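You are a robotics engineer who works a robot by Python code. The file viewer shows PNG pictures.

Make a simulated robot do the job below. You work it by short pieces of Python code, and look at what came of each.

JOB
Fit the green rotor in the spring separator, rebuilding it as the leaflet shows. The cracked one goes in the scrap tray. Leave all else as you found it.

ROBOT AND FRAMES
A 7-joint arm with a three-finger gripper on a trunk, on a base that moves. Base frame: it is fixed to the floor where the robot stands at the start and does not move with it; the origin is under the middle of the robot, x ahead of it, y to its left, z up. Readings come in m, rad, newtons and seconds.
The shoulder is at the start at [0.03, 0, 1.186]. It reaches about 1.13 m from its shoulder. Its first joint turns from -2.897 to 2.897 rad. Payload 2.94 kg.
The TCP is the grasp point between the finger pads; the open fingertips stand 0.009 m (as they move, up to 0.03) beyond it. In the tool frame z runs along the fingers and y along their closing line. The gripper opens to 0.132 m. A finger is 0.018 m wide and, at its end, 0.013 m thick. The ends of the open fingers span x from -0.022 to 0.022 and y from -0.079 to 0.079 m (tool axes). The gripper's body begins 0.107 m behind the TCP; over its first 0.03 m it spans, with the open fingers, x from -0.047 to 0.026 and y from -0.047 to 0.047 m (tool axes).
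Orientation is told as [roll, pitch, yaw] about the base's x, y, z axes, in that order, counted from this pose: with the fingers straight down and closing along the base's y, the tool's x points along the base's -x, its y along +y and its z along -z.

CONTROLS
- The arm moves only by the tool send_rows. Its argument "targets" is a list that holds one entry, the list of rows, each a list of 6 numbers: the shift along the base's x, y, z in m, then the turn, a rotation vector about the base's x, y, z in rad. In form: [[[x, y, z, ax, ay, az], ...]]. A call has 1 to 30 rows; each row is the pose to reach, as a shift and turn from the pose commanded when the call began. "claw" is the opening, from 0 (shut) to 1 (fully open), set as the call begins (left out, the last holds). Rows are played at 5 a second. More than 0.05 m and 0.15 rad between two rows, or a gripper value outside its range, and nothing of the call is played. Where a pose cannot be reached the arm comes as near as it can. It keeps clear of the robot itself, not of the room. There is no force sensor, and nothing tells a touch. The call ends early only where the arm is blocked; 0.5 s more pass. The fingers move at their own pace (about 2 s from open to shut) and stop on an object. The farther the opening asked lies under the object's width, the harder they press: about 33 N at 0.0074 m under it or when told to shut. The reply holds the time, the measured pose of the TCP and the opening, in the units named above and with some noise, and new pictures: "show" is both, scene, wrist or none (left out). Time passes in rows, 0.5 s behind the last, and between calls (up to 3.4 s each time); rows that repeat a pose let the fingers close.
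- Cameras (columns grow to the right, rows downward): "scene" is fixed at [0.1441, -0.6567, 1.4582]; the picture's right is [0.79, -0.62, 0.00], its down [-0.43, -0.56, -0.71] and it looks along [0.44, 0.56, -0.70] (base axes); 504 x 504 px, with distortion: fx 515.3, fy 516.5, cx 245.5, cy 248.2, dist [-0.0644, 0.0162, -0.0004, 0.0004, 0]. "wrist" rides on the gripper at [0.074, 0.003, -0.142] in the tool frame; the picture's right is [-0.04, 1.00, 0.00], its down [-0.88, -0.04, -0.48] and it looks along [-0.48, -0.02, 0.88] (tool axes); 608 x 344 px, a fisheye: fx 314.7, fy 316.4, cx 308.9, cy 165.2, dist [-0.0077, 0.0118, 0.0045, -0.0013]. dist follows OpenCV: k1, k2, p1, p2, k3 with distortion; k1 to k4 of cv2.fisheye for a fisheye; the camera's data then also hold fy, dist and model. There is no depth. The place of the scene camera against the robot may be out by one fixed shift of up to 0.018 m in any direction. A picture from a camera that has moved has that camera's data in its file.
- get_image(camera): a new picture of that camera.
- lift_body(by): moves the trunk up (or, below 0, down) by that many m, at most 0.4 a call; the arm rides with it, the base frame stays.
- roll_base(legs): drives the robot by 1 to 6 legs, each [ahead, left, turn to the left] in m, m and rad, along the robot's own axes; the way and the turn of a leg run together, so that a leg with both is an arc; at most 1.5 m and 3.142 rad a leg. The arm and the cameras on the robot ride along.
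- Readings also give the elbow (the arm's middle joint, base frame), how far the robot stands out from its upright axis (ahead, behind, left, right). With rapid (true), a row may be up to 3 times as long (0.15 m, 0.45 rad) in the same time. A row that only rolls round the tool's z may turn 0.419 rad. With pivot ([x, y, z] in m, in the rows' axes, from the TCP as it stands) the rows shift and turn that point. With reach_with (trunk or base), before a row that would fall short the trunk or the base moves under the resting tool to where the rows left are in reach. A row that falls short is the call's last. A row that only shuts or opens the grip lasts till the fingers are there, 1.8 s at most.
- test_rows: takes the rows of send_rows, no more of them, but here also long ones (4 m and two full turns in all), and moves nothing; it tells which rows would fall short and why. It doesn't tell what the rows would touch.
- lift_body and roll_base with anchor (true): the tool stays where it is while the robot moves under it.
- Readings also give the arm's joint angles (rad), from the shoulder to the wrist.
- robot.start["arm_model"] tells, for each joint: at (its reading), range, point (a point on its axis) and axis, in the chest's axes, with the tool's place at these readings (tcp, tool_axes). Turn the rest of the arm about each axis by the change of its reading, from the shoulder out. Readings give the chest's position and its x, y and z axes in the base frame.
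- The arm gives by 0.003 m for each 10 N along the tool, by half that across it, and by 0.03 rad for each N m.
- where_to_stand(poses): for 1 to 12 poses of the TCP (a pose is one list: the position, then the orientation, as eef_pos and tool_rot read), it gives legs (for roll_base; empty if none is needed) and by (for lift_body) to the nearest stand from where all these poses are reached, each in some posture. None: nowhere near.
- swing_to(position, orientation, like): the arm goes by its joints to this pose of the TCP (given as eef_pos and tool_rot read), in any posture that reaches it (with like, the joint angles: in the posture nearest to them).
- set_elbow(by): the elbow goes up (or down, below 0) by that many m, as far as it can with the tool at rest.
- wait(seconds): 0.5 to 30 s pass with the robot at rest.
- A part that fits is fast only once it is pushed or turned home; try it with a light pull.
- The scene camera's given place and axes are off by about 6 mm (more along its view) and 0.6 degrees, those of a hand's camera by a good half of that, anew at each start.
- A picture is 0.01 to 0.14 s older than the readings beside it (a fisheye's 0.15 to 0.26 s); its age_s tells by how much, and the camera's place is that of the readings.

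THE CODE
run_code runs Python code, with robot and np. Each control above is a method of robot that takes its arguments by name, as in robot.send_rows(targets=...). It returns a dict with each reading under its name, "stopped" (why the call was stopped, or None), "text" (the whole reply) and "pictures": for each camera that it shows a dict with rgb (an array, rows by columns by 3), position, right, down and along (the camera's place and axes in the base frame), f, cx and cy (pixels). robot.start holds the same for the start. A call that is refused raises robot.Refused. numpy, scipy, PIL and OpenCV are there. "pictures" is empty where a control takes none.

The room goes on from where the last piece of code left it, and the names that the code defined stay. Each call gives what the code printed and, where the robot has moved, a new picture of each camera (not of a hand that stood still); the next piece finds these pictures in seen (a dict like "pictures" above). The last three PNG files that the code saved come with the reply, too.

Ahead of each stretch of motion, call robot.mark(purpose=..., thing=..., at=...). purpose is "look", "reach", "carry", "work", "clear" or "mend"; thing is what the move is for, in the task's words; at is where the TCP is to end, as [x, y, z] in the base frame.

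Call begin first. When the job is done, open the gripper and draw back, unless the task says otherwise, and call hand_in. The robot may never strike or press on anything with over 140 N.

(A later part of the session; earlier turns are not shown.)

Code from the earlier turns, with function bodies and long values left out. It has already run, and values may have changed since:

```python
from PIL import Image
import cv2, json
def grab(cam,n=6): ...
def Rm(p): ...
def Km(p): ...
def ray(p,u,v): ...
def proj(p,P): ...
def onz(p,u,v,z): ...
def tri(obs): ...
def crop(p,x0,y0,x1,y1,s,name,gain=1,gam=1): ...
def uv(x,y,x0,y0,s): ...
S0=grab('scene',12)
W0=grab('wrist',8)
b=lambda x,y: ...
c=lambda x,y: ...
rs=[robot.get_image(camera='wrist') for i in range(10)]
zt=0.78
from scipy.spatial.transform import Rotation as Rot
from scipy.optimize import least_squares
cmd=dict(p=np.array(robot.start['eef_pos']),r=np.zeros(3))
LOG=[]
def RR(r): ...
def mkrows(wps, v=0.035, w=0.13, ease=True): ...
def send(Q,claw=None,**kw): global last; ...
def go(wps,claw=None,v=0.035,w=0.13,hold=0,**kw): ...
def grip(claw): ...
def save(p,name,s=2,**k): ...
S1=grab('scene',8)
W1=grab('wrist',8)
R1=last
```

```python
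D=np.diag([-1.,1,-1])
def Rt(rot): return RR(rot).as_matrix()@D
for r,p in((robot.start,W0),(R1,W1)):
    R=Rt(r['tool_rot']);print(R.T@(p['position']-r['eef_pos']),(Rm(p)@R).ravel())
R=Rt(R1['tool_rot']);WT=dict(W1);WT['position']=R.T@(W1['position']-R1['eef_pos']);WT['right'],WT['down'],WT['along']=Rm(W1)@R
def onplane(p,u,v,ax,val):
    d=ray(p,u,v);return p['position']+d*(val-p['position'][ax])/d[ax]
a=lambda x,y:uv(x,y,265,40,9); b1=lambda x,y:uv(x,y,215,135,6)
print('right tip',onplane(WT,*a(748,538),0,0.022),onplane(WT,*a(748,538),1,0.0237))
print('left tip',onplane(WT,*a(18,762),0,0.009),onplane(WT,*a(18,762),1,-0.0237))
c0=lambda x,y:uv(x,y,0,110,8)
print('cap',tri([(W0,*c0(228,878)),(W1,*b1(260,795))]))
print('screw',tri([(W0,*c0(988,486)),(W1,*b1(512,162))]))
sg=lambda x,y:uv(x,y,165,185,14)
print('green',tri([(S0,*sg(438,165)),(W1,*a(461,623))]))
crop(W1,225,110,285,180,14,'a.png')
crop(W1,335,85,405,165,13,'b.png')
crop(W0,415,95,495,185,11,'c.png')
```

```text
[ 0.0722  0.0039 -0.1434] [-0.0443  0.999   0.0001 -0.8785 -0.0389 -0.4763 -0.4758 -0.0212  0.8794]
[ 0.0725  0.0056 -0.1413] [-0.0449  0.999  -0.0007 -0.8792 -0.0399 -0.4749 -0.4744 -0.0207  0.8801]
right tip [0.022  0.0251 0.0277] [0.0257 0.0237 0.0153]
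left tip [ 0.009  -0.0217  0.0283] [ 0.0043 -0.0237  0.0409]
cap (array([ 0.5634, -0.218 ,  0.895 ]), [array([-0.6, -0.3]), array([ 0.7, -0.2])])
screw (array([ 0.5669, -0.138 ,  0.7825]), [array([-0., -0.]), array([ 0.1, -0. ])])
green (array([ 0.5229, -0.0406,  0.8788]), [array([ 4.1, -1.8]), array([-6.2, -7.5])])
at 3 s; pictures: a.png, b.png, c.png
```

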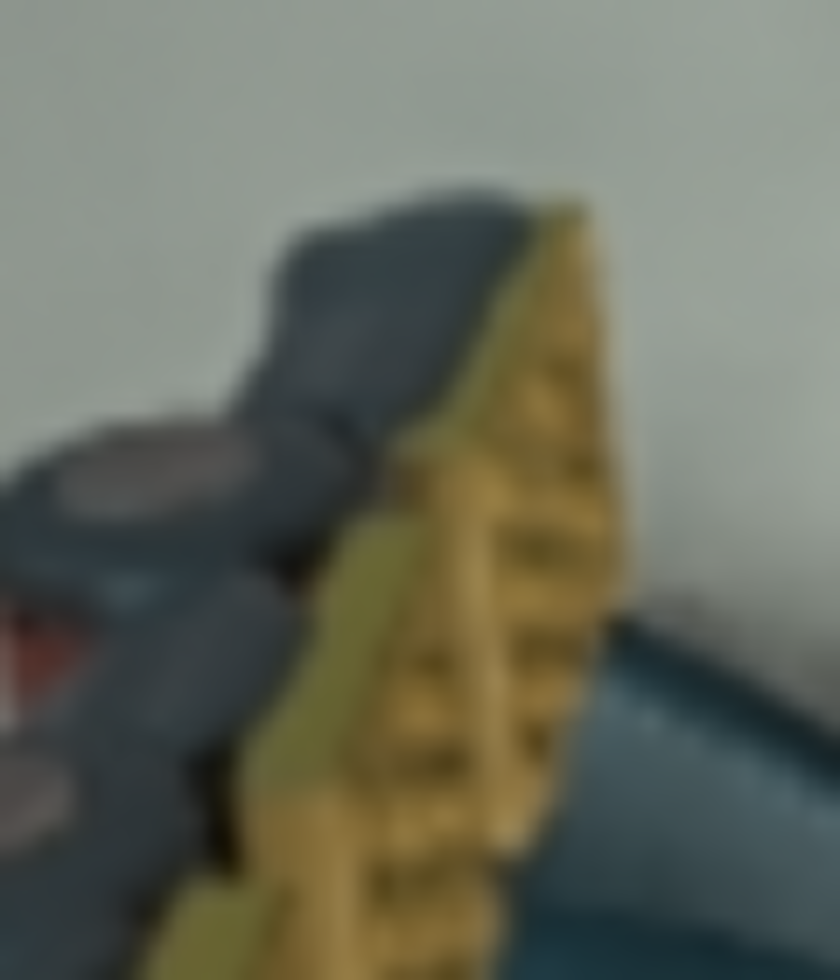

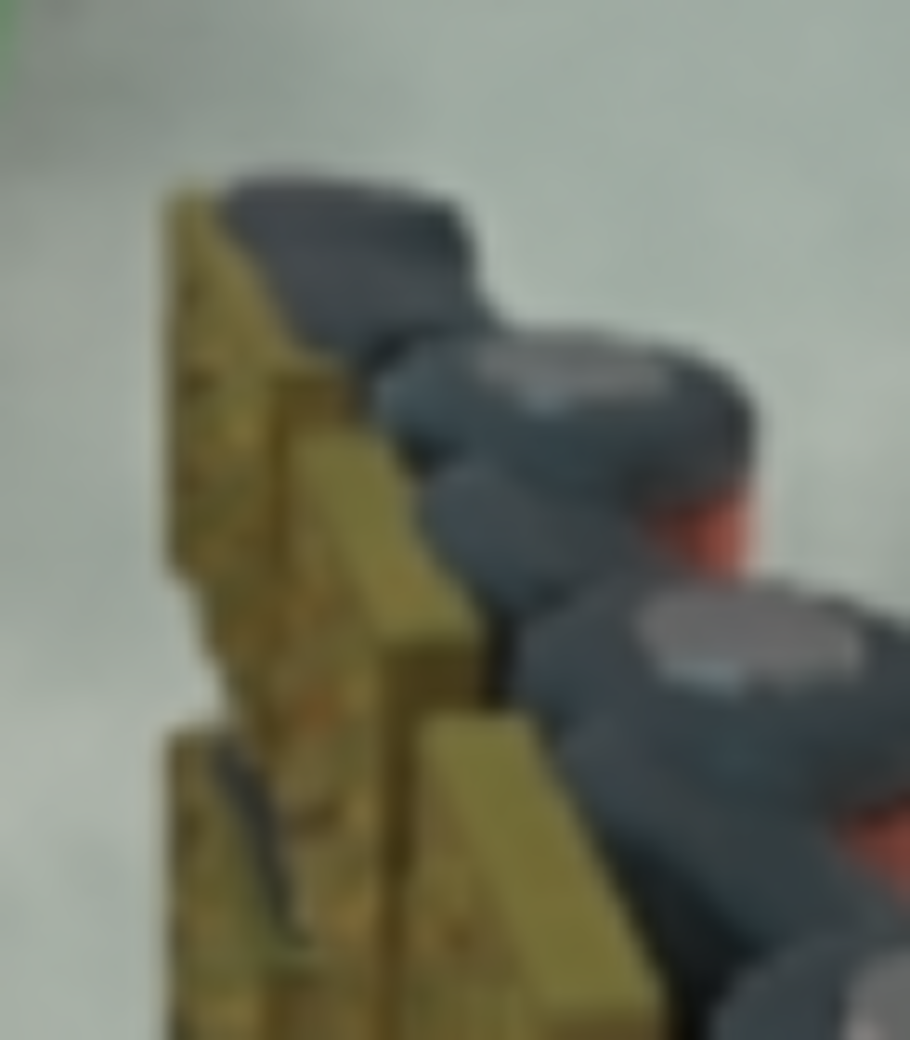

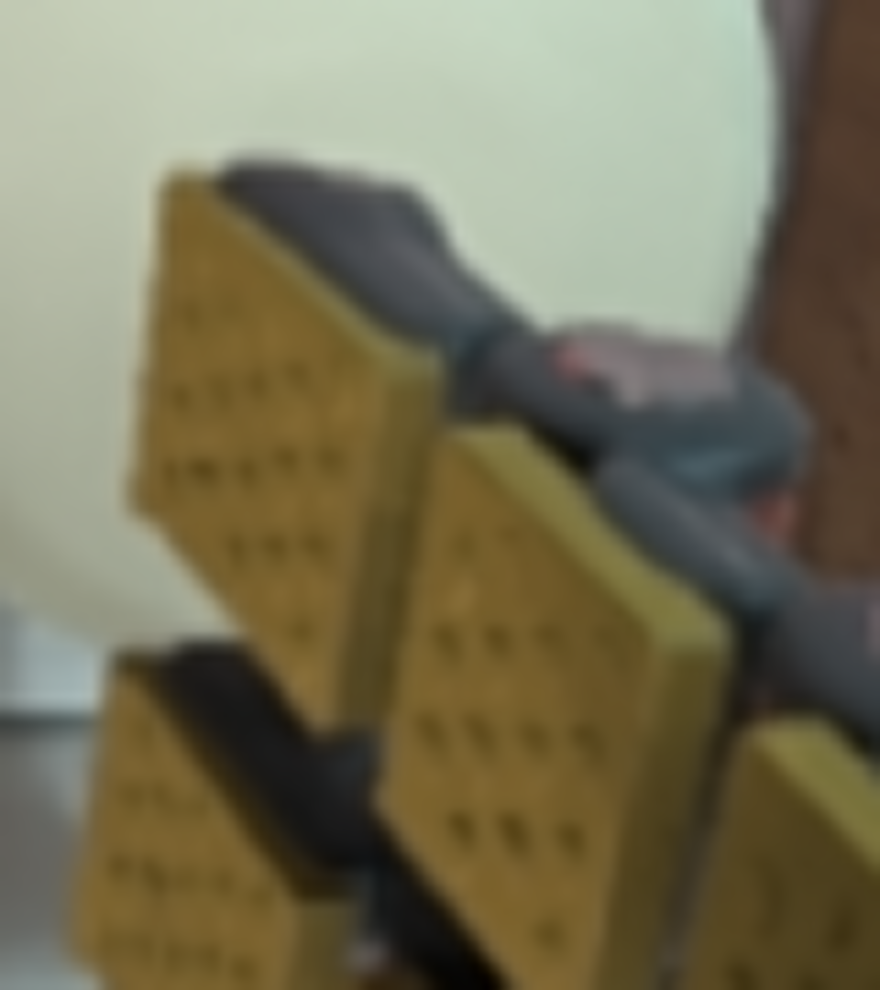

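```python
Mn=np.array([[-0.0446,0.999,-0.0003],[-0.8788,-0.0394,-0.4756],[-0.4751,-0.021,0.8797]]);U,_,Vt=np.linalg.svd(Mn);Mn=U@Vt
tn=np.array([0.0737,0.0033,-0.142])
def toolpose(p):
    R=Rm(p).T@Mn;U,_,Vt=np.linalg.svd(R);R=U@Vt
    return p['position']-R@tn,R
def tp(p):
    t,R=toolpose(p);return t,Rot.from_matrix(R@D).as_euler('xyz')
print(tp(W0),tp(W1))
def setcam(p,pos,M):
    q=dict(p);q['position']=pos;q['right'],q['down'],q['along']=M;return q
def wtool(x): return setcam(W0,tn+x[:3],Mn@Rot.from_rotvec(x[3:6]).as_matrix().T)
def wcam(p,x,e=np.zeros(6)):
    t,R=toolpose(p);R=Rot.from_rotvec(e[3:]).as_matrix()@R;t=t+e[:3];w=wtool(x)
    return setcam(p,t+R@w['position'],Rm(w)@R.T)
def scam(p,x):
    M=Rm(S0);U,_,Vt=np.linalg.svd(M);M=U@Vt
    return setcam(p,S0['position']+x[:3],M@Rot.from_rotvec(x[3:6]).as_matrix().T)
sc=lambda x,y:uv(x,y,205,210,9); s1=lambda x,y:uv(x,y,155,95,12)
fl=lambda x,y:uv(x,y,225,110,14); fr=lambda x,y:uv(x,y,335,85,13); f0=lambda x,y:uv(x,y,415,95,11)
V={'W0':W0,'W1':W1}
OBS={'cap':[('S',sc(608,183)),('W0',c0(228,878)),('W1',b1(260,795))],
'screw':[('W0',c0(988,486)),('W1',b1(512,162))],
'green':[('S',sg(438,165)),('W1',a(461,623))],
'c1':[('S',sc(106,537)),('W0',c0(806,122))],
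'c2':[('S',sc(520,980)),('W0',c0(268,178))],
'lab1':[('S',sc(180,600)),('W0',c0(680,136))],
'lab2':[('S',sc(447,884)),('W0',c0(340,170))],
'ear':[('S',sc(263,382)),('W0',c0(1030,408)),('W1',b1(487,95))],
'bl1':[('S',sg(187,660)),('W0',c(672,130)),('W1',a(152,248))],
'leafL':[('S',b(418,55)),('W0',c(1060,620)),('W1',uv(893,176,0,0,2))],
'leafR':[('S',uv(627,1113,220,35,4)),('W1',b1(366,940))],
'tabl':[('S',uv(62,680,100,0,3)),('W0',(273.5,30.0))],
}
# fingertip corners in the tool frame: (pixel, x, y, z or None)
FT=[(f0(163,170),.022,.066,.009),(f0(128,505),.004,.066,.009),(f0(112,655),-.004,.066,.009),(f0(68,935),-.022,.066,.009),
    (c(757,250),.009,-.066,.009),(c(780,357),-.009,-.066,.009),
    (fr(165,188),.022,.0237,None),(fr(167,570),.004,.0237,None),(fr(167,735),-.004,.0237,None),(fl(585,200),.009,-.0237,None),(fl(632,580),-.009,-.0237,None)]
SF=[(s1(582,676),(-.022,.0237)),(s1(460,655),(-.004,.0237))]
def bundle(verbose=True):
    names=list(OBS);vn=list(V)
    X0=[tri([(S0 if k=='S' else V[k],*q) for k,q in OBS[n]])[0] for n in names]
    def unpack(x): return x[:6],x[6:12],x[12],x[13:13+6*len(vn)].reshape(-1,6),x[13+6*len(vn):].reshape(-1,3)
    def res(x,pr=False):
        xw,xs,zt_,E,X=unpack(x);C={k:wcam(V[k],xw,E[i]) for i,k in enumerate(vn)};C['S']=scam(S0,xs)
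        o=[]
        for n,P in zip(names,X):
            rr=[proj(C[k],P)[0]-q for k,q in OBS[n]];o+=list(np.ravel(rr)/.5)
            if pr: print(n,P,np.round(rr,1).tolist())
        w=wtool(xw)
        rr=[proj(w,[x_,y_,zt_ if z_ is None else z_])[0]-q for q,x_,y_,z_ in FT];o+=list(np.ravel(rr)/.8)
        if pr: print('FT',np.round(rr,1).tolist())
        t,R=toolpose(W1)
        rr=[proj(C['S'],t+R@[x_,y_,zt_])[0]-q for q,(x_,y_) in SF];o+=list(np.ravel(rr)/.7)
        if pr: print('SF',np.round(rr,1).tolist())
        o+=list(xw[:3]/.0025)+list(xw[3:]/.005)+list(xs[:3]/.01)+list(xs[3:]/.008)+list((E/([.0004]*3+[.001]*3)).ravel())+[(zt_-.029)/.002]
        return np.array(o)
    s=least_squares(res,np.r_[np.zeros(12),.029,np.zeros(6*len(vn)),np.ravel(X0)],x_scale=.001,loss='soft_l1')
    if verbose: res(s.x,True)
    xw,xs,zt_,E,X=unpack(s.x);print('xw',xw,'xs',xs,'tip',zt_);print(E)
    return xw,xs,dict(zip(names,X)),dict(zip(vn,E))
xw,xs,PT,EE=bundle()
Sc=scam(S0,xs)
print('handle',tri([(Sc,*sc(815,310)),(wcam(W1,xw),*b1(135,985))]))
```

```text
(array([0.4787, 0.1008, 0.9447]), array([-0.0014, -0.0007,  0.0023])) (array([ 0.5211, -0.0399,  0.9854]), array([ 0.0045, -0.0012, -0.9973]))
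cap [ 0.5634 -0.218   0.8972] [[-0.2, 0.1], [-0.3, -0.0], [0.3, -0.0]]
screw [ 0.5667 -0.138   0.7847] [[0.1, 0.1], [-0.1, 0.0]]
green [ 0.5329 -0.0462  0.8699] [[0.0, -0.0], [-0.0, -0.0]]
c1 [ 0.5018 -0.1487  0.7888] [[0.4, -0.3], [0.0, -0.3]]
c2 [ 0.4976 -0.2812  0.789 ] [[0.6, -0.4], [0.0, -0.7]]
lab1 [ 0.5009 -0.173   0.7917] [[-0.0, 0.0], [-0.0, 0.0]]
lab2 [ 0.4985 -0.2577  0.7913] [[0.0, -0.0], [0.0, -0.0]]
ear [ 0.5553 -0.128   0.7813] [[0.2, 0.0], [-0.3, 0.2], [-0.0, -0.6]]
bl1 [ 0.4911 -0.0425  0.8055] [[-0.0, -0.1], [0.2, -0.1], [-0.1, 0.2]]
leafL [0.6671 0.0357 0.7851] [[0.3, -0.1], [-0.1, 0.1], [-0.1, -0.2]]
leafR [ 0.656  -0.3827  0.7802] [[-0.3, 0.3], [0.2, 0.3]]
tabl [0.4247 0.0687 0.7747] [[-0.8, 0.2], [-0.0, 0.3]]
FT [[0.1, -0.5], [-0.1, -0.1], [-0.2, -0.7], [-0.1, 1.2], [-0.3, -0.2], [0.4, 1.3], [0.1, 0.2], [-0.1, 0.1], [-0.1, -0.3], [0.4, 0.1], [0.0, 0.5]]
SF [[-0.5, 0.3], [-0.1, 0.1]]
xw [ 0.0002  0.0014 -0.0014  0.0033 -0.0013  0.0012] xs [ 0.0151 -0.0046 -0.0096 -0.0032 -0.0072  0.0013] tip 0.029142640394477073
[[-0.0001 -0.0001  0.      0.     -0.     -0.0009]
 [ 0.      0.0001 -0.0001  0.      0.0001  0.0005]]
handle (array([ 0.5621, -0.272 ,  0.9082]), [array([-0.5,  0.4]), array([0.5, 0.6])])
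at 3 s; pictures: none, as the robot has not moved
```

```python
YAW=-1.600
robot.mark(purpose='reach',thing='cap',at=[0.563,-0.218,0.913])
go([[0.556,-0.19,0.968,-1.55],[0.5625,-0.218,0.945,YAW]],v=0.035,w=0.14)
S2=grab('scene',8);W2=grab('wrist',8);print(tp(W2))
save(W2,'a.png');crop(W2,240,60,400,260,5,'b.png');crop(S2,220,150,330,310,6,'c.png')
```

```text
t 5.3 cmd [ 0.5625 -0.218   0.945 ] [ 0.   0.  -1.6] | meas [0.5635, -0.2198, 0.9464] [-0.003, 0.002, -1.597] open 0.0474 | d(mm) [ 1.  -1.8  1.4] stopped None
(array([ 0.5633, -0.2182,  0.9461]), array([-0.0018,  0.0022, -1.5979]))
at 5 s; pictures: scene, wrist, a.png, b.png, c.png
```

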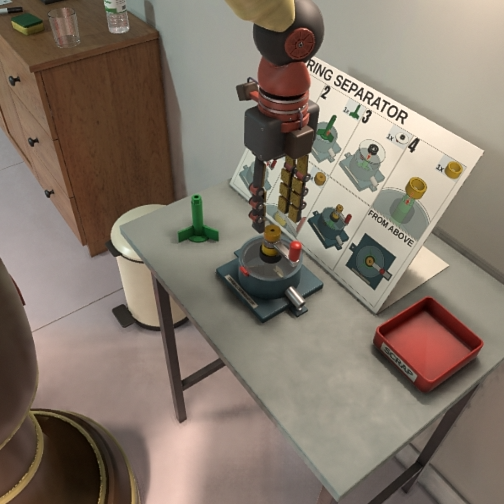

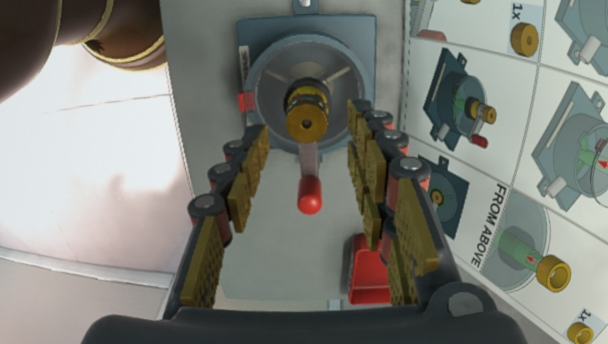

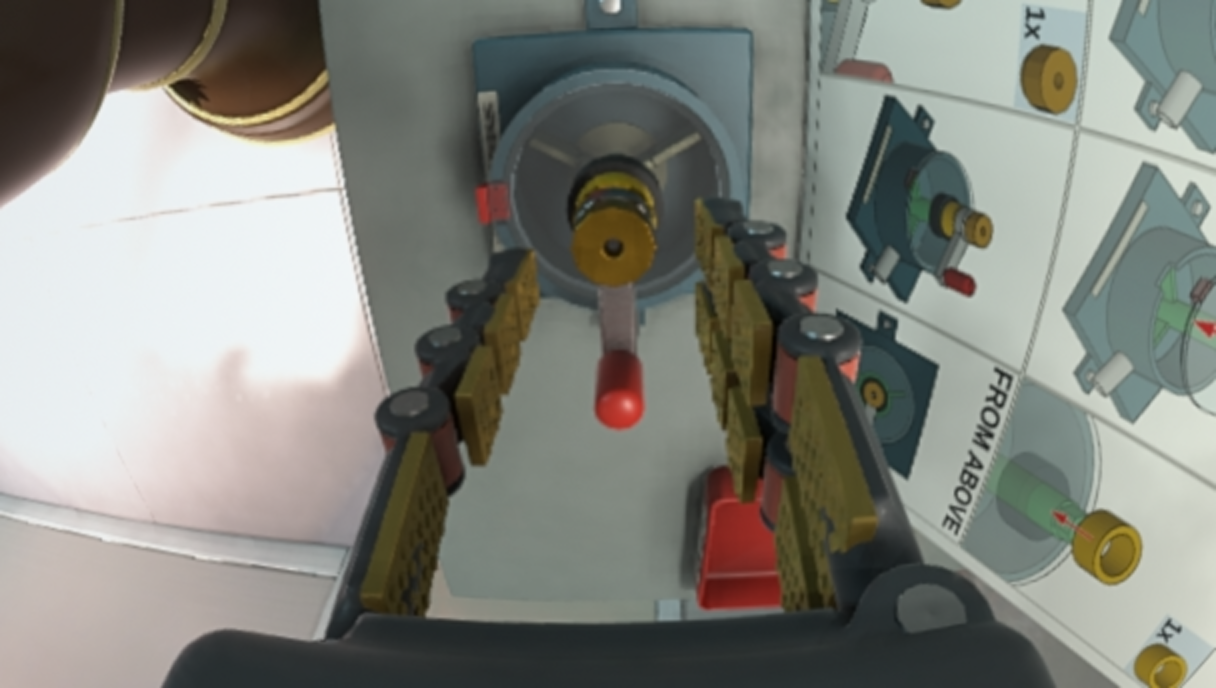

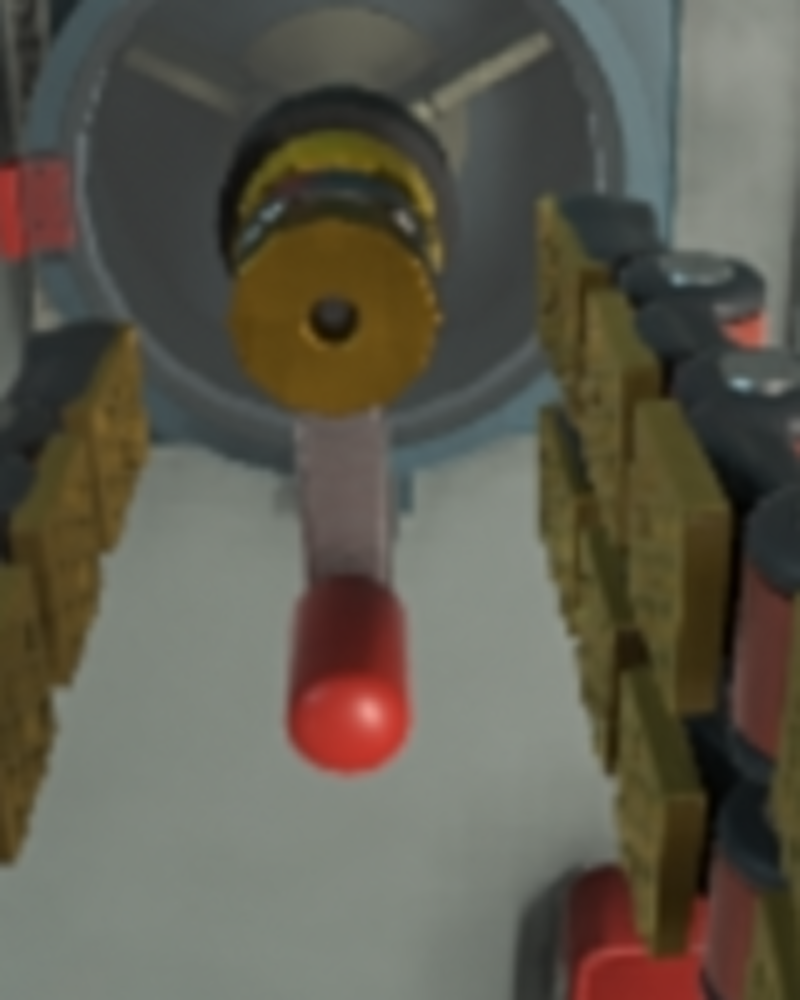

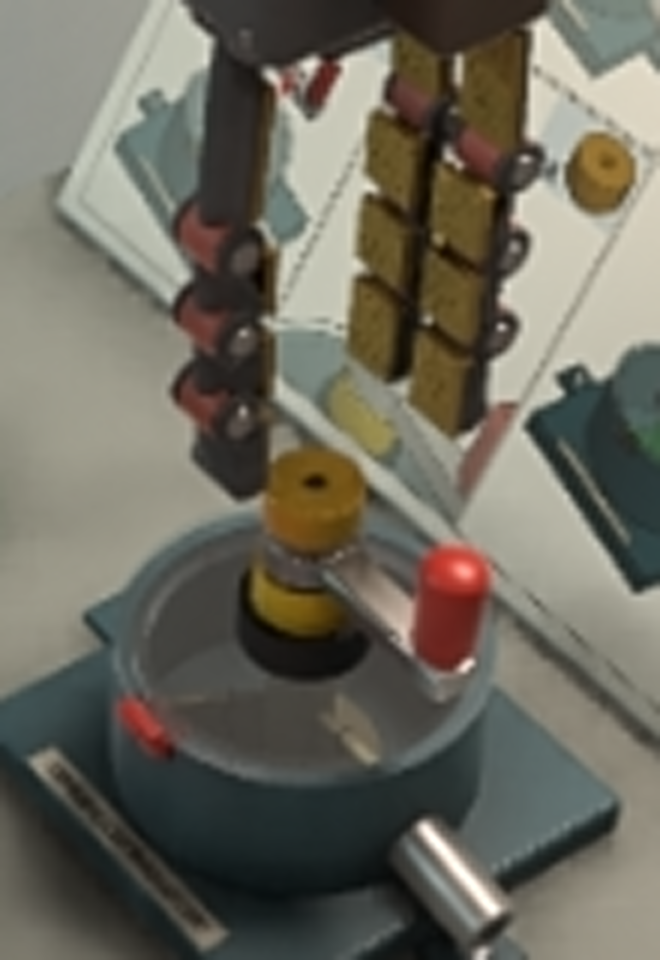

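```python
b2=lambda x,y:uv(x,y,240,60,5); f2=lambda x,y:uv(x,y,0,0,2)
V['W2']=W2
OBS['cap'].append(('W2',b2(332,320)))
OBS['c1'].append(('W2',f2(476,43)))
OBS['lab1'].append(('W2',f2(477.5,93)))
OBS['c3']=[('W1',b1(730,355)),('W2',f2(751,33))]
OBS['handle']=[('S',sc(815,316)),('W1',b1(135,983)),('W2',b2(349,714))]
xw,xs,PT,EE=bundle();Sc=scam(S0,xs)
def circ(x,y,z,r,n=90):
    t=np.linspace(0,2*np.pi,n);return np.c_[x+r*np.cos(t),y+r*np.sin(t),z+0*t]
def over(p,curves,x0,y0,x1,y1,s,name,gam=.8,dots=True):
    A=np.asarray(p['rgb'],float)[y0:y1,x0:x1];A=cv2.resize(A,None,fx=s,fy=s,interpolation=cv2.INTER_CUBIC)
    A=np.ascontiguousarray((255*np.clip(A/255,0,1)**gam).astype('uint8'))
    cols=[(0,255,255),(255,0,255),(255,255,255),(0,255,0),(255,60,60),(60,120,255)]
    for i,C in enumerate(curves):
        q=(proj(p,C)-[x0,y0]+.5)*s-.5
        if dots:
            for u,v in q: cv2.circle(A,(int(round(u)),int(round(v))),1,cols[i%6],-1)
        else: cv2.polylines(A,[np.round(q*16).astype(np.int32)],False,cols[i%6],1,cv2.LINE_AA,4)
    if name: Image.fromarray(A).save(name)
    return A
AX=PT['cap'][:2].copy()
mod=[(.8975,.013),(.8815,.013),(.879,.0125),(.869,.0125),(.868,.0135),(.853,.0135),(.853,.018),(.839,.018),(.839,.054)]
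cs=[circ(*AX,z,r,40) for z,r in mod]
over(Sc,cs,230,215,315,300,12,'a.png')
over(wcam(W0,xw,EE['W0']),cs,10,140,110,240,10,'b.png')
over(wcam(W1,xw,EE['W1']),cs,225,190,315,285,10,'c.png')
```

```text
cap [ 0.5623 -0.2172  0.8984] [[-0.3, -0.2], [-0.1, -0.2], [0.1, -0.2], [0.1, 0.2]]
screw [ 0.5658 -0.1378  0.7862] [[0.1, 0.1], [-0.1, 0.0]]
green [ 0.5326 -0.0463  0.8704] [[0.1, -0.0], [-0.0, -0.0]]
c1 [ 0.5013 -0.149   0.7897] [[0.7, -0.0], [-0.0, -0.1], [-0.1, -0.1]]
c2 [ 0.4965 -0.2805  0.7907] [[0.6, -0.4], [0.0, -0.8]]
lab1 [ 0.5    -0.173   0.7931] [[-0.0, 0.1], [-0.1, 0.0], [0.0, -0.1]]
lab2 [ 0.4975 -0.2572  0.793 ] [[0.0, -0.0], [0.0, -0.0]]
ear [ 0.5544 -0.1279  0.7826] [[0.2, 0.0], [-0.2, 0.2], [-0.0, -0.5]]
bl1 [ 0.4907 -0.0425  0.8063] [[-0.1, -0.1], [0.2, -0.0], [-0.1, 0.2]]
leafL [0.6663 0.0351 0.7859] [[0.3, -0.1], [-0.1, 0.0], [-0.0, -0.2]]
leafR [ 0.654  -0.3816  0.7819] [[-0.2, 0.2], [0.2, 0.3]]
tabl [0.4246 0.0685 0.7755] [[-1.1, 0.2], [-0.0, 0.3]]
c3 [ 0.6302 -0.1544  0.7872] [[0.3, 0.0], [-0.2, 0.1]]
handle [ 0.5605 -0.2716  0.9083] [[-0.3, 0.2], [-0.2, 0.3], [0.2, -0.1]]
FT [[0.0, -0.6], [-0.1, -0.1], [-0.2, -0.7], [-0.1, 1.2], [-0.2, -0.1], [0.5, 1.4], [-0.0, 0.2], [-0.1, 0.0], [-0.1, -0.3], [0.4, 0.2], [0.1, 0.5]]
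SF [[-0.2, 0.2], [0.1, -0.0]]
xw [ 0.0002  0.002  -0.0014  0.006  -0.0014  0.0032] xs [ 0.0146 -0.0002 -0.0117 -0.004  -0.008  -0.0011] tip 0.029216805843703307
[[-0.0001 -0.0001 -0.      0.      0.     -0.001 ]
 [-0.      0.0001  0.     -0.0001  0.      0.0003]
 [ 0.0002  0.     -0.      0.0001  0.0001  0.    ]]
at 5 s; pictures: a.png, b.png, c.png
```

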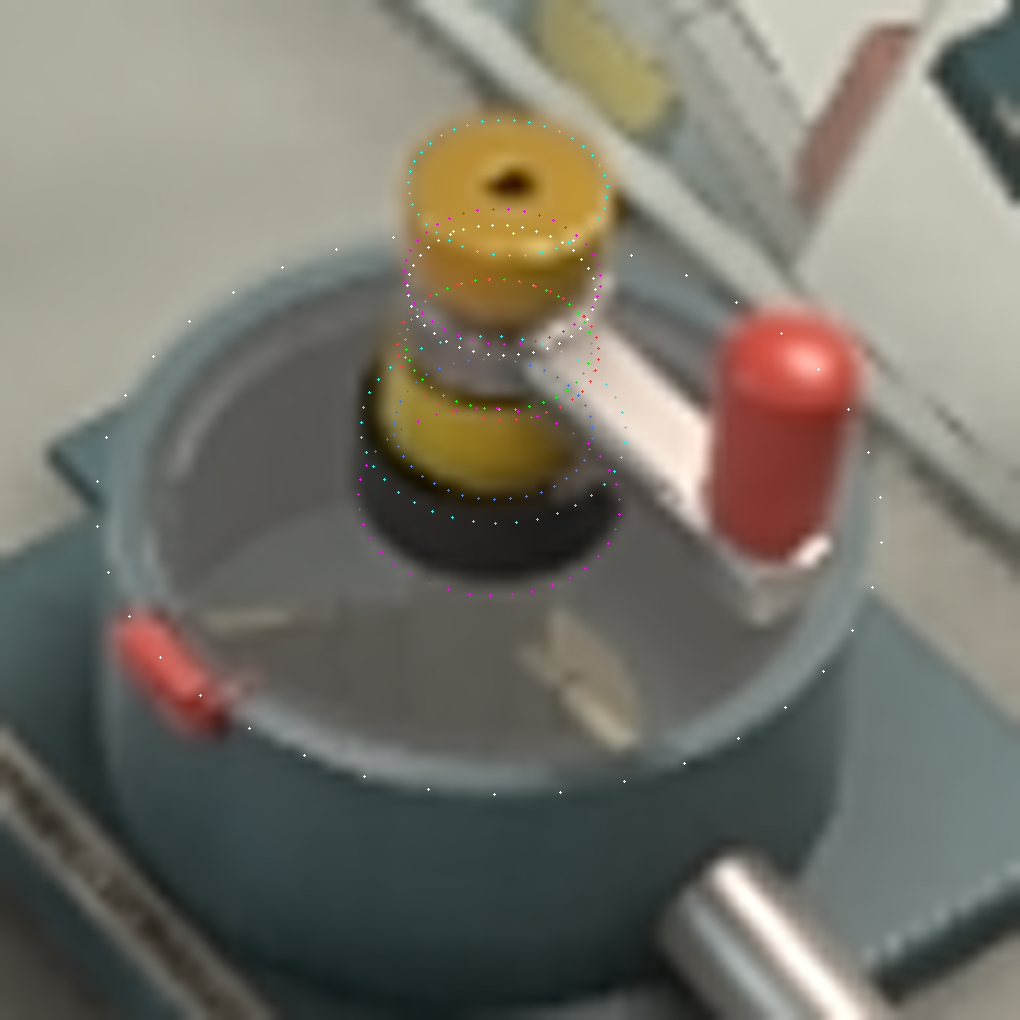

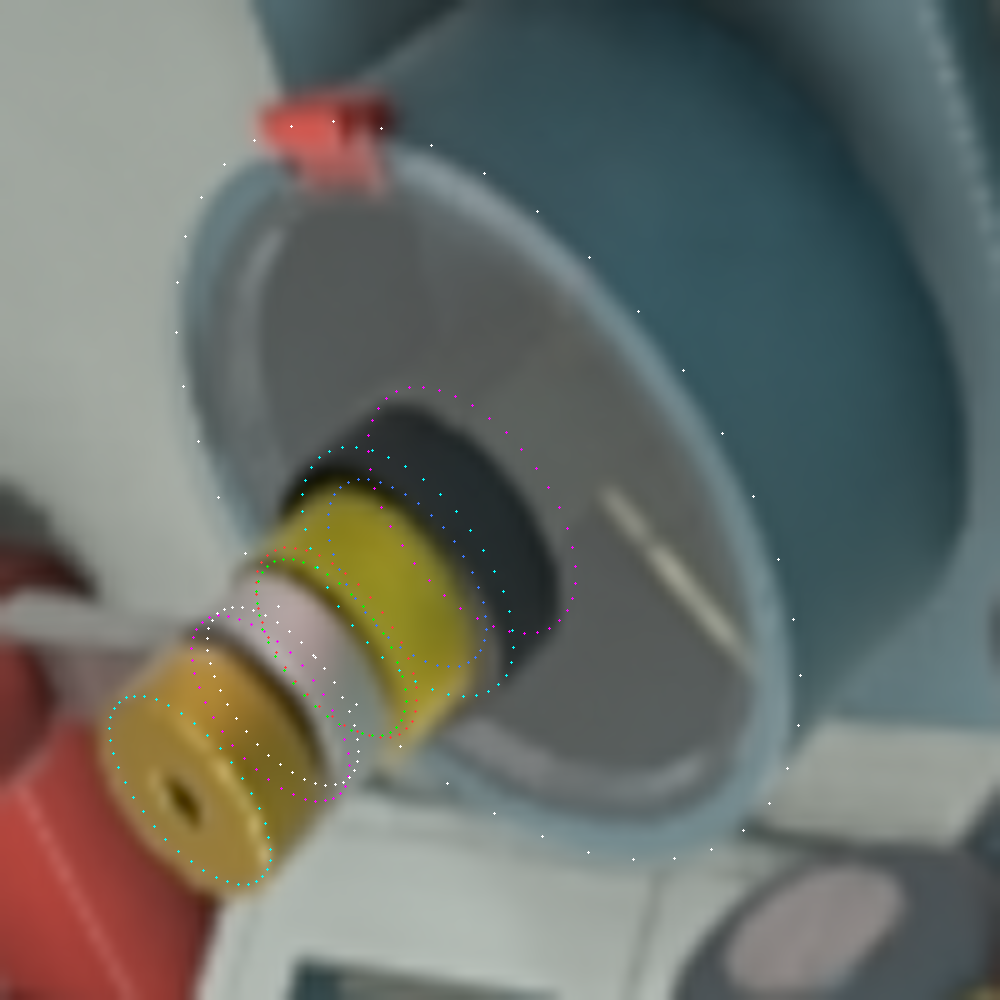

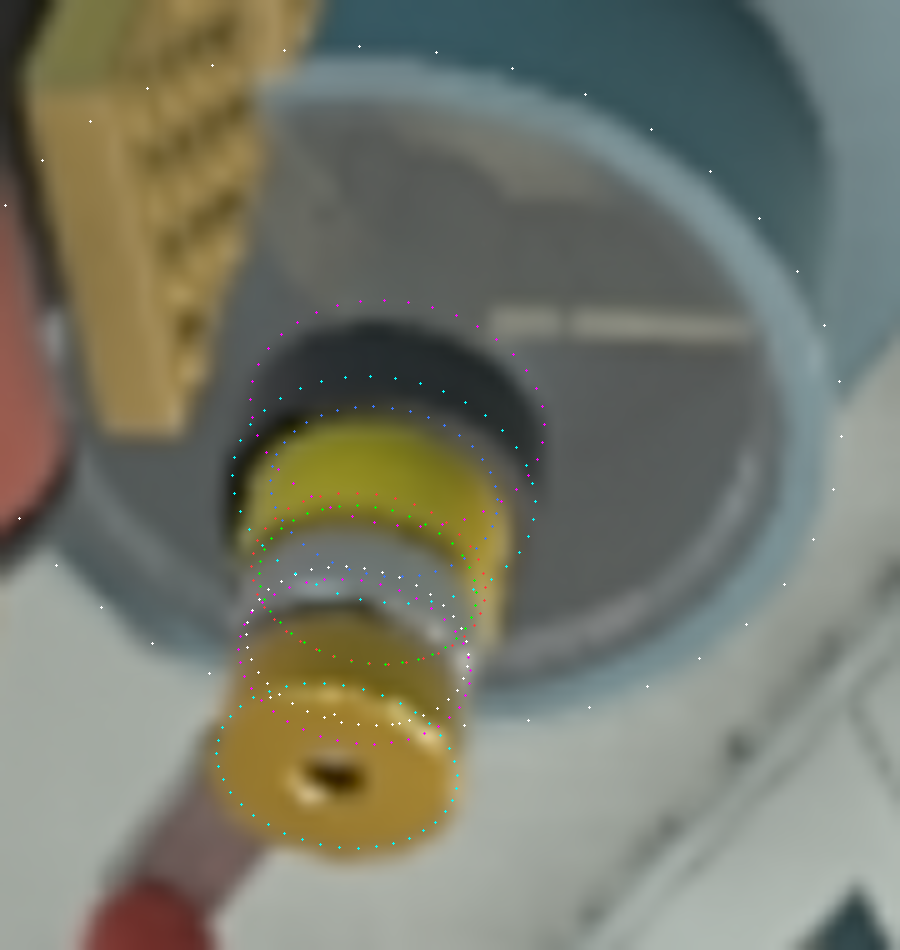

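```python
mod=[(.899,.0135),(.885,.0135),(.883,.013),(.872,.013),(.871,.015),(.856,.015),(.856,.018),(.842,.018),(.840,.053)]
cs=[circ(*AX,z,r,40) for z,r in mod]
A=over(Sc,cs,245,215,300,280,11,None)
B=over(wcam(W0,xw,EE['W0']),cs,15,170,80,235,11,None)
Image.fromarray(np.hstack([A,B])).save('a.png')
over(wcam(W2,xw,EE['W2']),cs,235,25,375,160,8,'b.png')
G=PT['green']
gs=[circ(G[0],G[1],G[2],.004,20),circ(G[0],G[1],G[2]-.011,.009,30),circ(G[0],G[1],.778,.0225),circ(G[0],G[1],.781,.0225)]
A=over(Sc,gs,170,188,225,250,11,None);B=over(wcam(W1,xw,EE['W1']),gs,285,60,347,122,11,None)
Image.fromarray(np.hstack([A,B])).save('c.png')
```

```text
at 5 s; pictures: a.png, b.png, c.png
```

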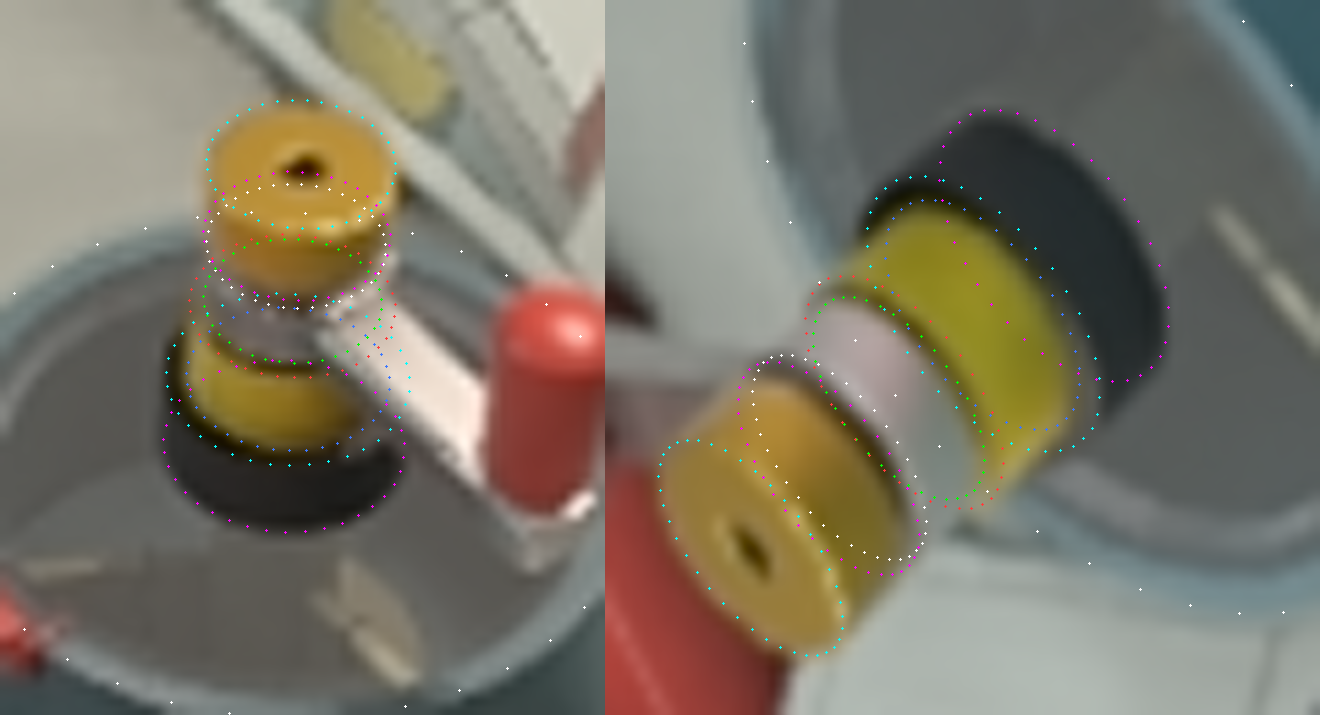

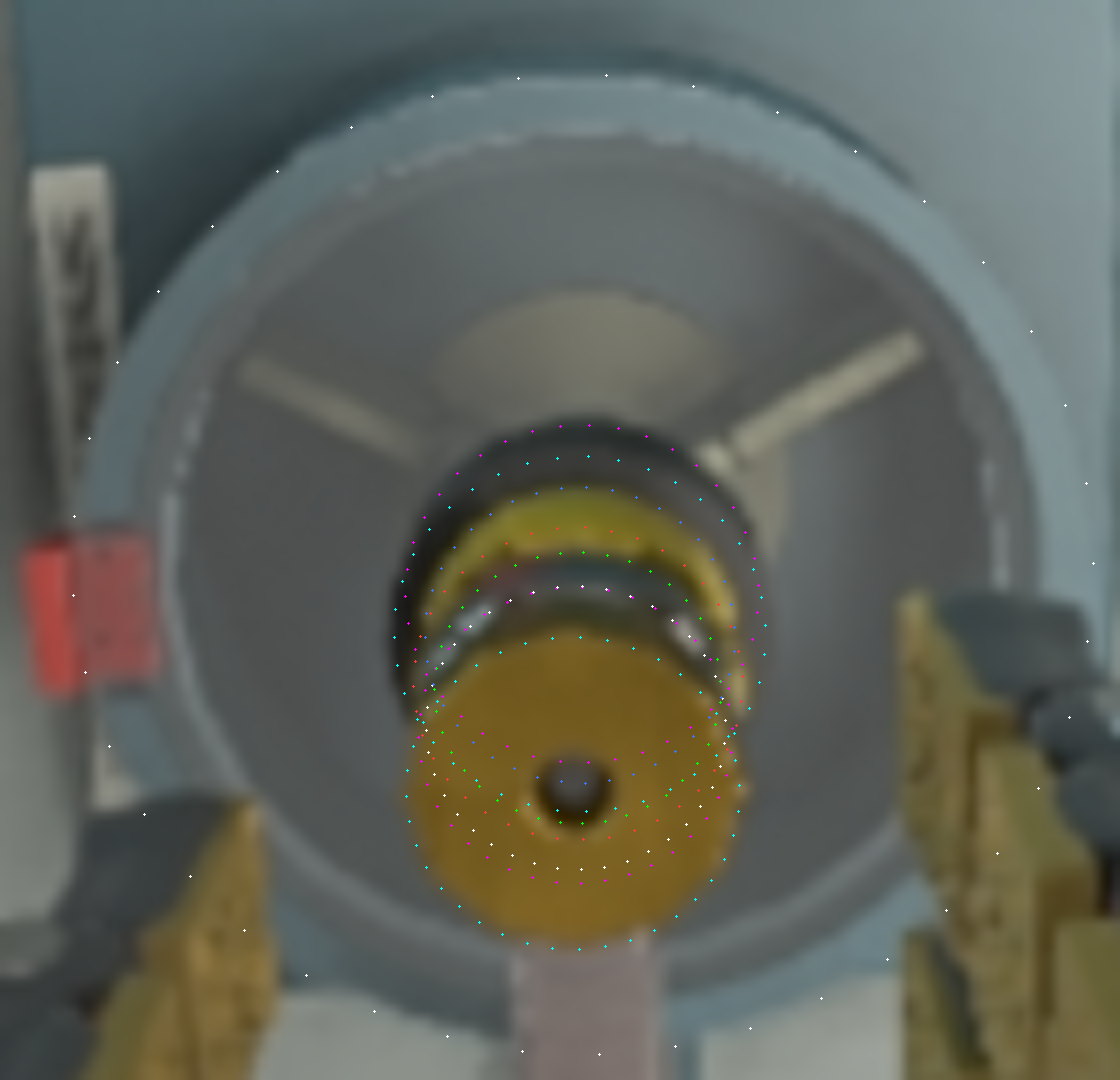

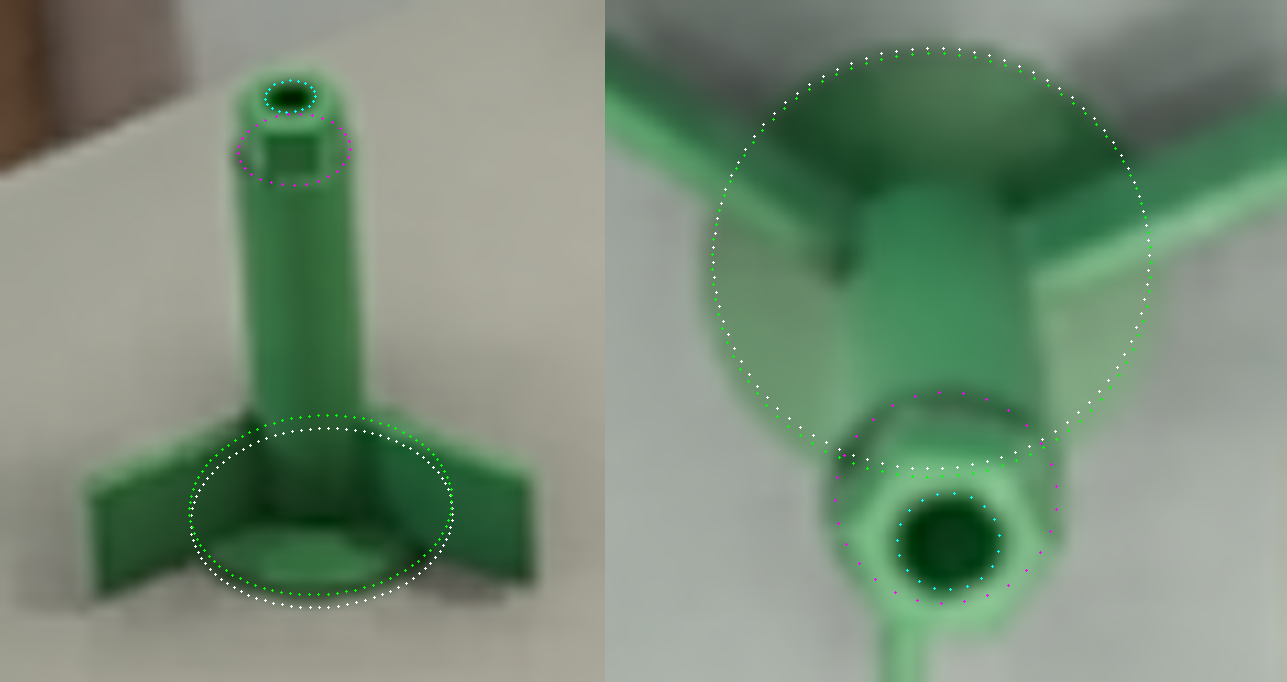

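```python
cmd['p']=cmd['p']+np.array([.001,0,.001])   # book-keeping: my start value was a noisy reading
for n,(u,v) in dict(tl=(121,223),tnear=(335,497),tfar=(503,365)).items(): print(n,onz(Sc,u,v,.78).round(3))
tr=lambda x,y:uv(x,y,360,280,7)
for q in((122,345),(480,112),(866,442),(495,715)): print(onz(Sc,*tr(*q),.812).round(3))
for q in((92,438),(450,790)): print(onz(Sc,*tr(*q),.78).round(3))
robot.mark(purpose='reach',thing='cap',at=[AX[0],AX[1],0.9165])
go([[AX[0],AX[1],0.9165]],v=0.015)
grip(0.0)
S3=grab('scene',6);W3=grab('wrist',8);print(tp(W3))
crop(W3,250,80,370,200,8,'a.png');crop(S3,230,190,315,290,9,'b.png')
```

```text
tl [0.43  0.071 0.78 ]
tnear [ 0.395 -0.547  0.78 ]
tfar [ 0.734 -0.57   0.78 ]
[ 0.61  -0.415  0.812]
[ 0.726 -0.422  0.812]
[ 0.717 -0.533  0.812]
[ 0.6   -0.524  0.812]
[ 0.608 -0.416  0.78 ]
[ 0.601 -0.523  0.78 ]
t 6.2 cmd [ 0.5623 -0.2172  0.9165] [ 0.   0.  -1.6] | meas [0.5599, -0.2183, 0.9177] [-0.003, 0.002, -1.597] open 0.0474 | d(mm) [-2.4 -1.1  1.2] stopped None
t 7.3 cmd [ 0.5623 -0.2172  0.9165] [ 0.   0.  -1.6] | meas [0.5613, -0.2185, 0.9161] [-0.003, 0.002, -1.597] open 0.0265 | d(mm) [-1.  -1.3 -0.4] stopped None
(array([ 0.5604, -0.2177,  0.9161]), array([-0.004 , -0.0002, -1.5953]))
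at 7 s; pictures: scene, wrist, a.png, b.png
```

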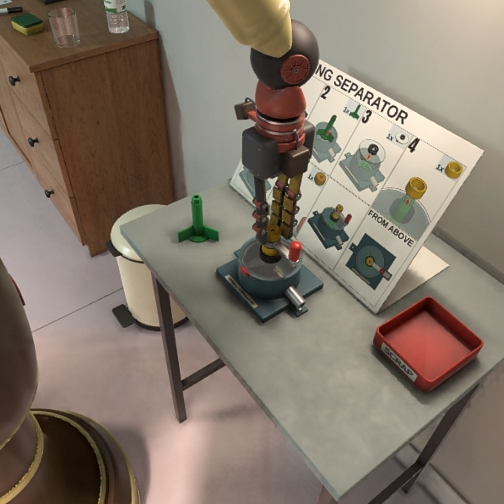

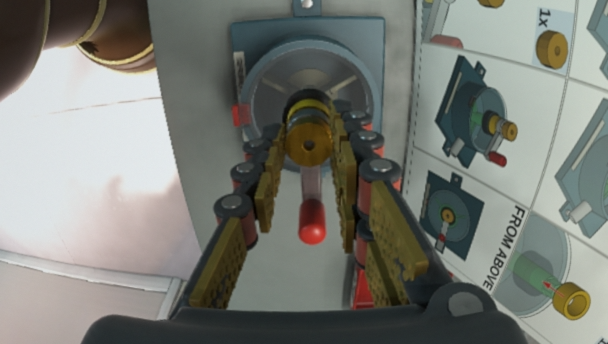

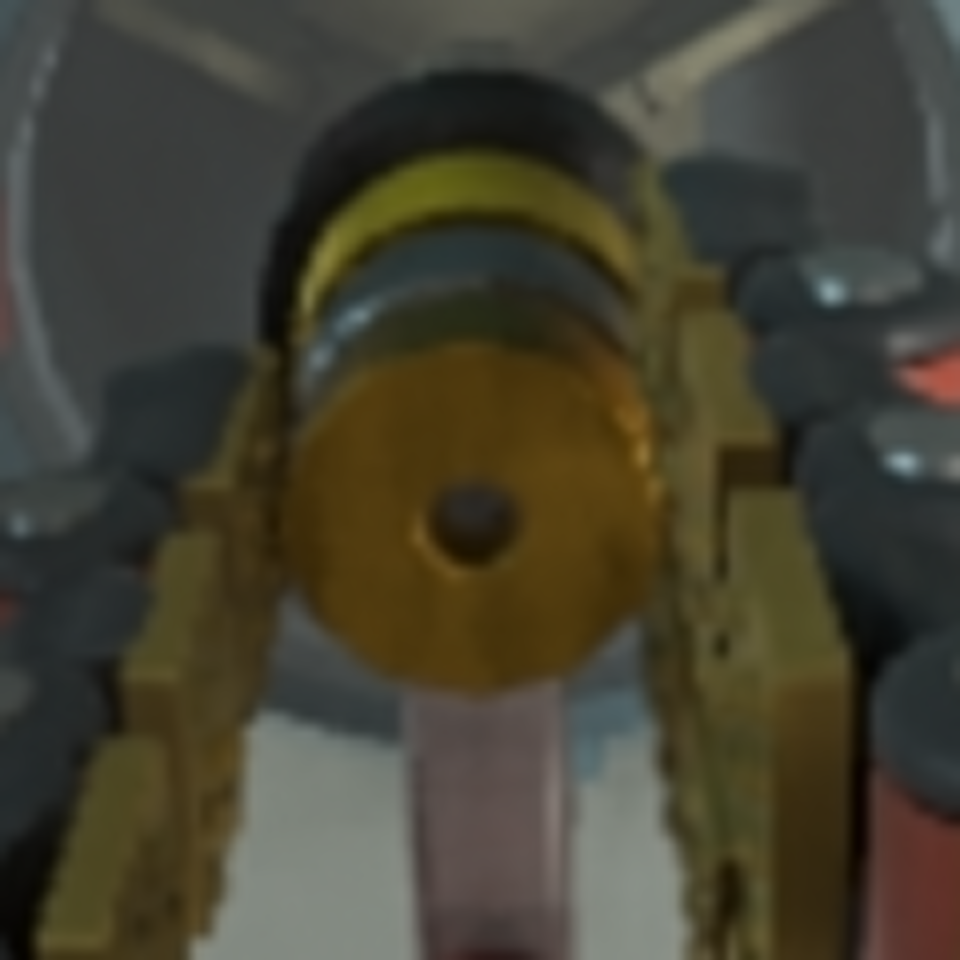

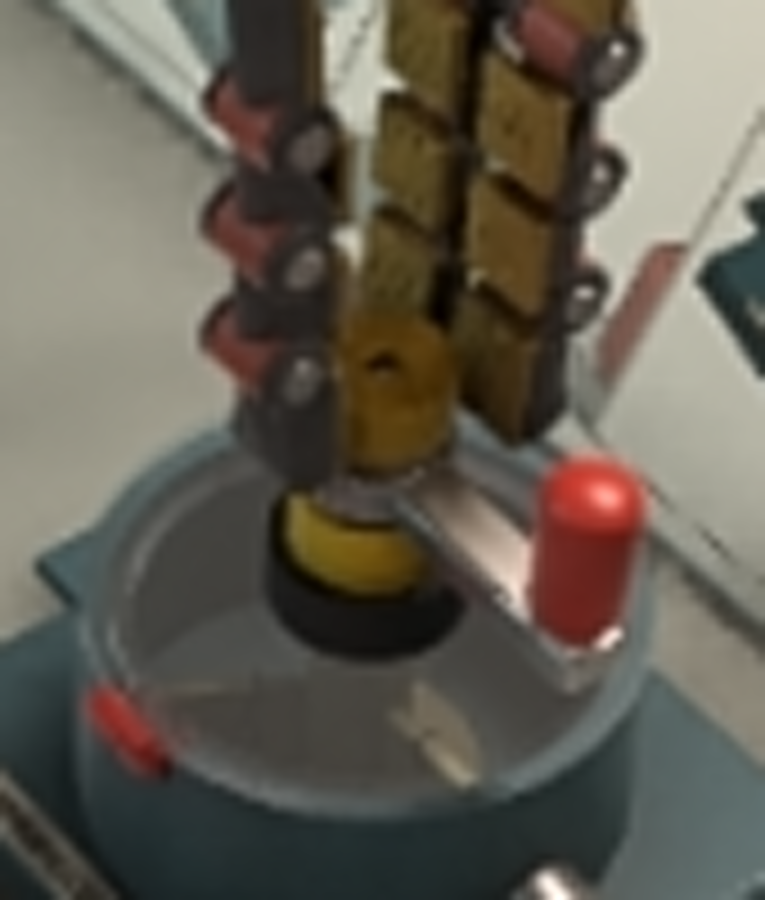

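```python
WT=wtool(xw)
b3=lambda x,y:uv(x,y,250,80,8)
print(onplane(WT,*b3(472,521),2,.0175))
robot.mark(purpose='work',thing='cap',at=[AX[0],AX[1],0.952])
go([[AX[0],AX[1],0.932],[AX[0],AX[1],0.952]],v=[0.006,0.015])
S4=grab('scene',8);W4=grab('wrist',8);print(tp(W4))
crop(W4,250,70,370,190,8,'a.png',gam=.7);crop(S4,230,180,315,290,9,'b.png',gam=.8)
```

```text
[-0.0002  0.0006  0.0175]
t 9.3 cmd [ 0.5623 -0.2172  0.952 ] [ 0.   0.  -1.6] | meas [0.5611, -0.2183, 0.9527] [-0.001, 0.002, -1.597] open 0.0 | d(mm) [-1.2 -1.1  0.7] stopped None
(array([ 0.5604, -0.2171,  0.9518]), array([-0.0014,  0.0009, -1.5963]))
at 9 s; pictures: scene, wrist, a.png, b.png
```

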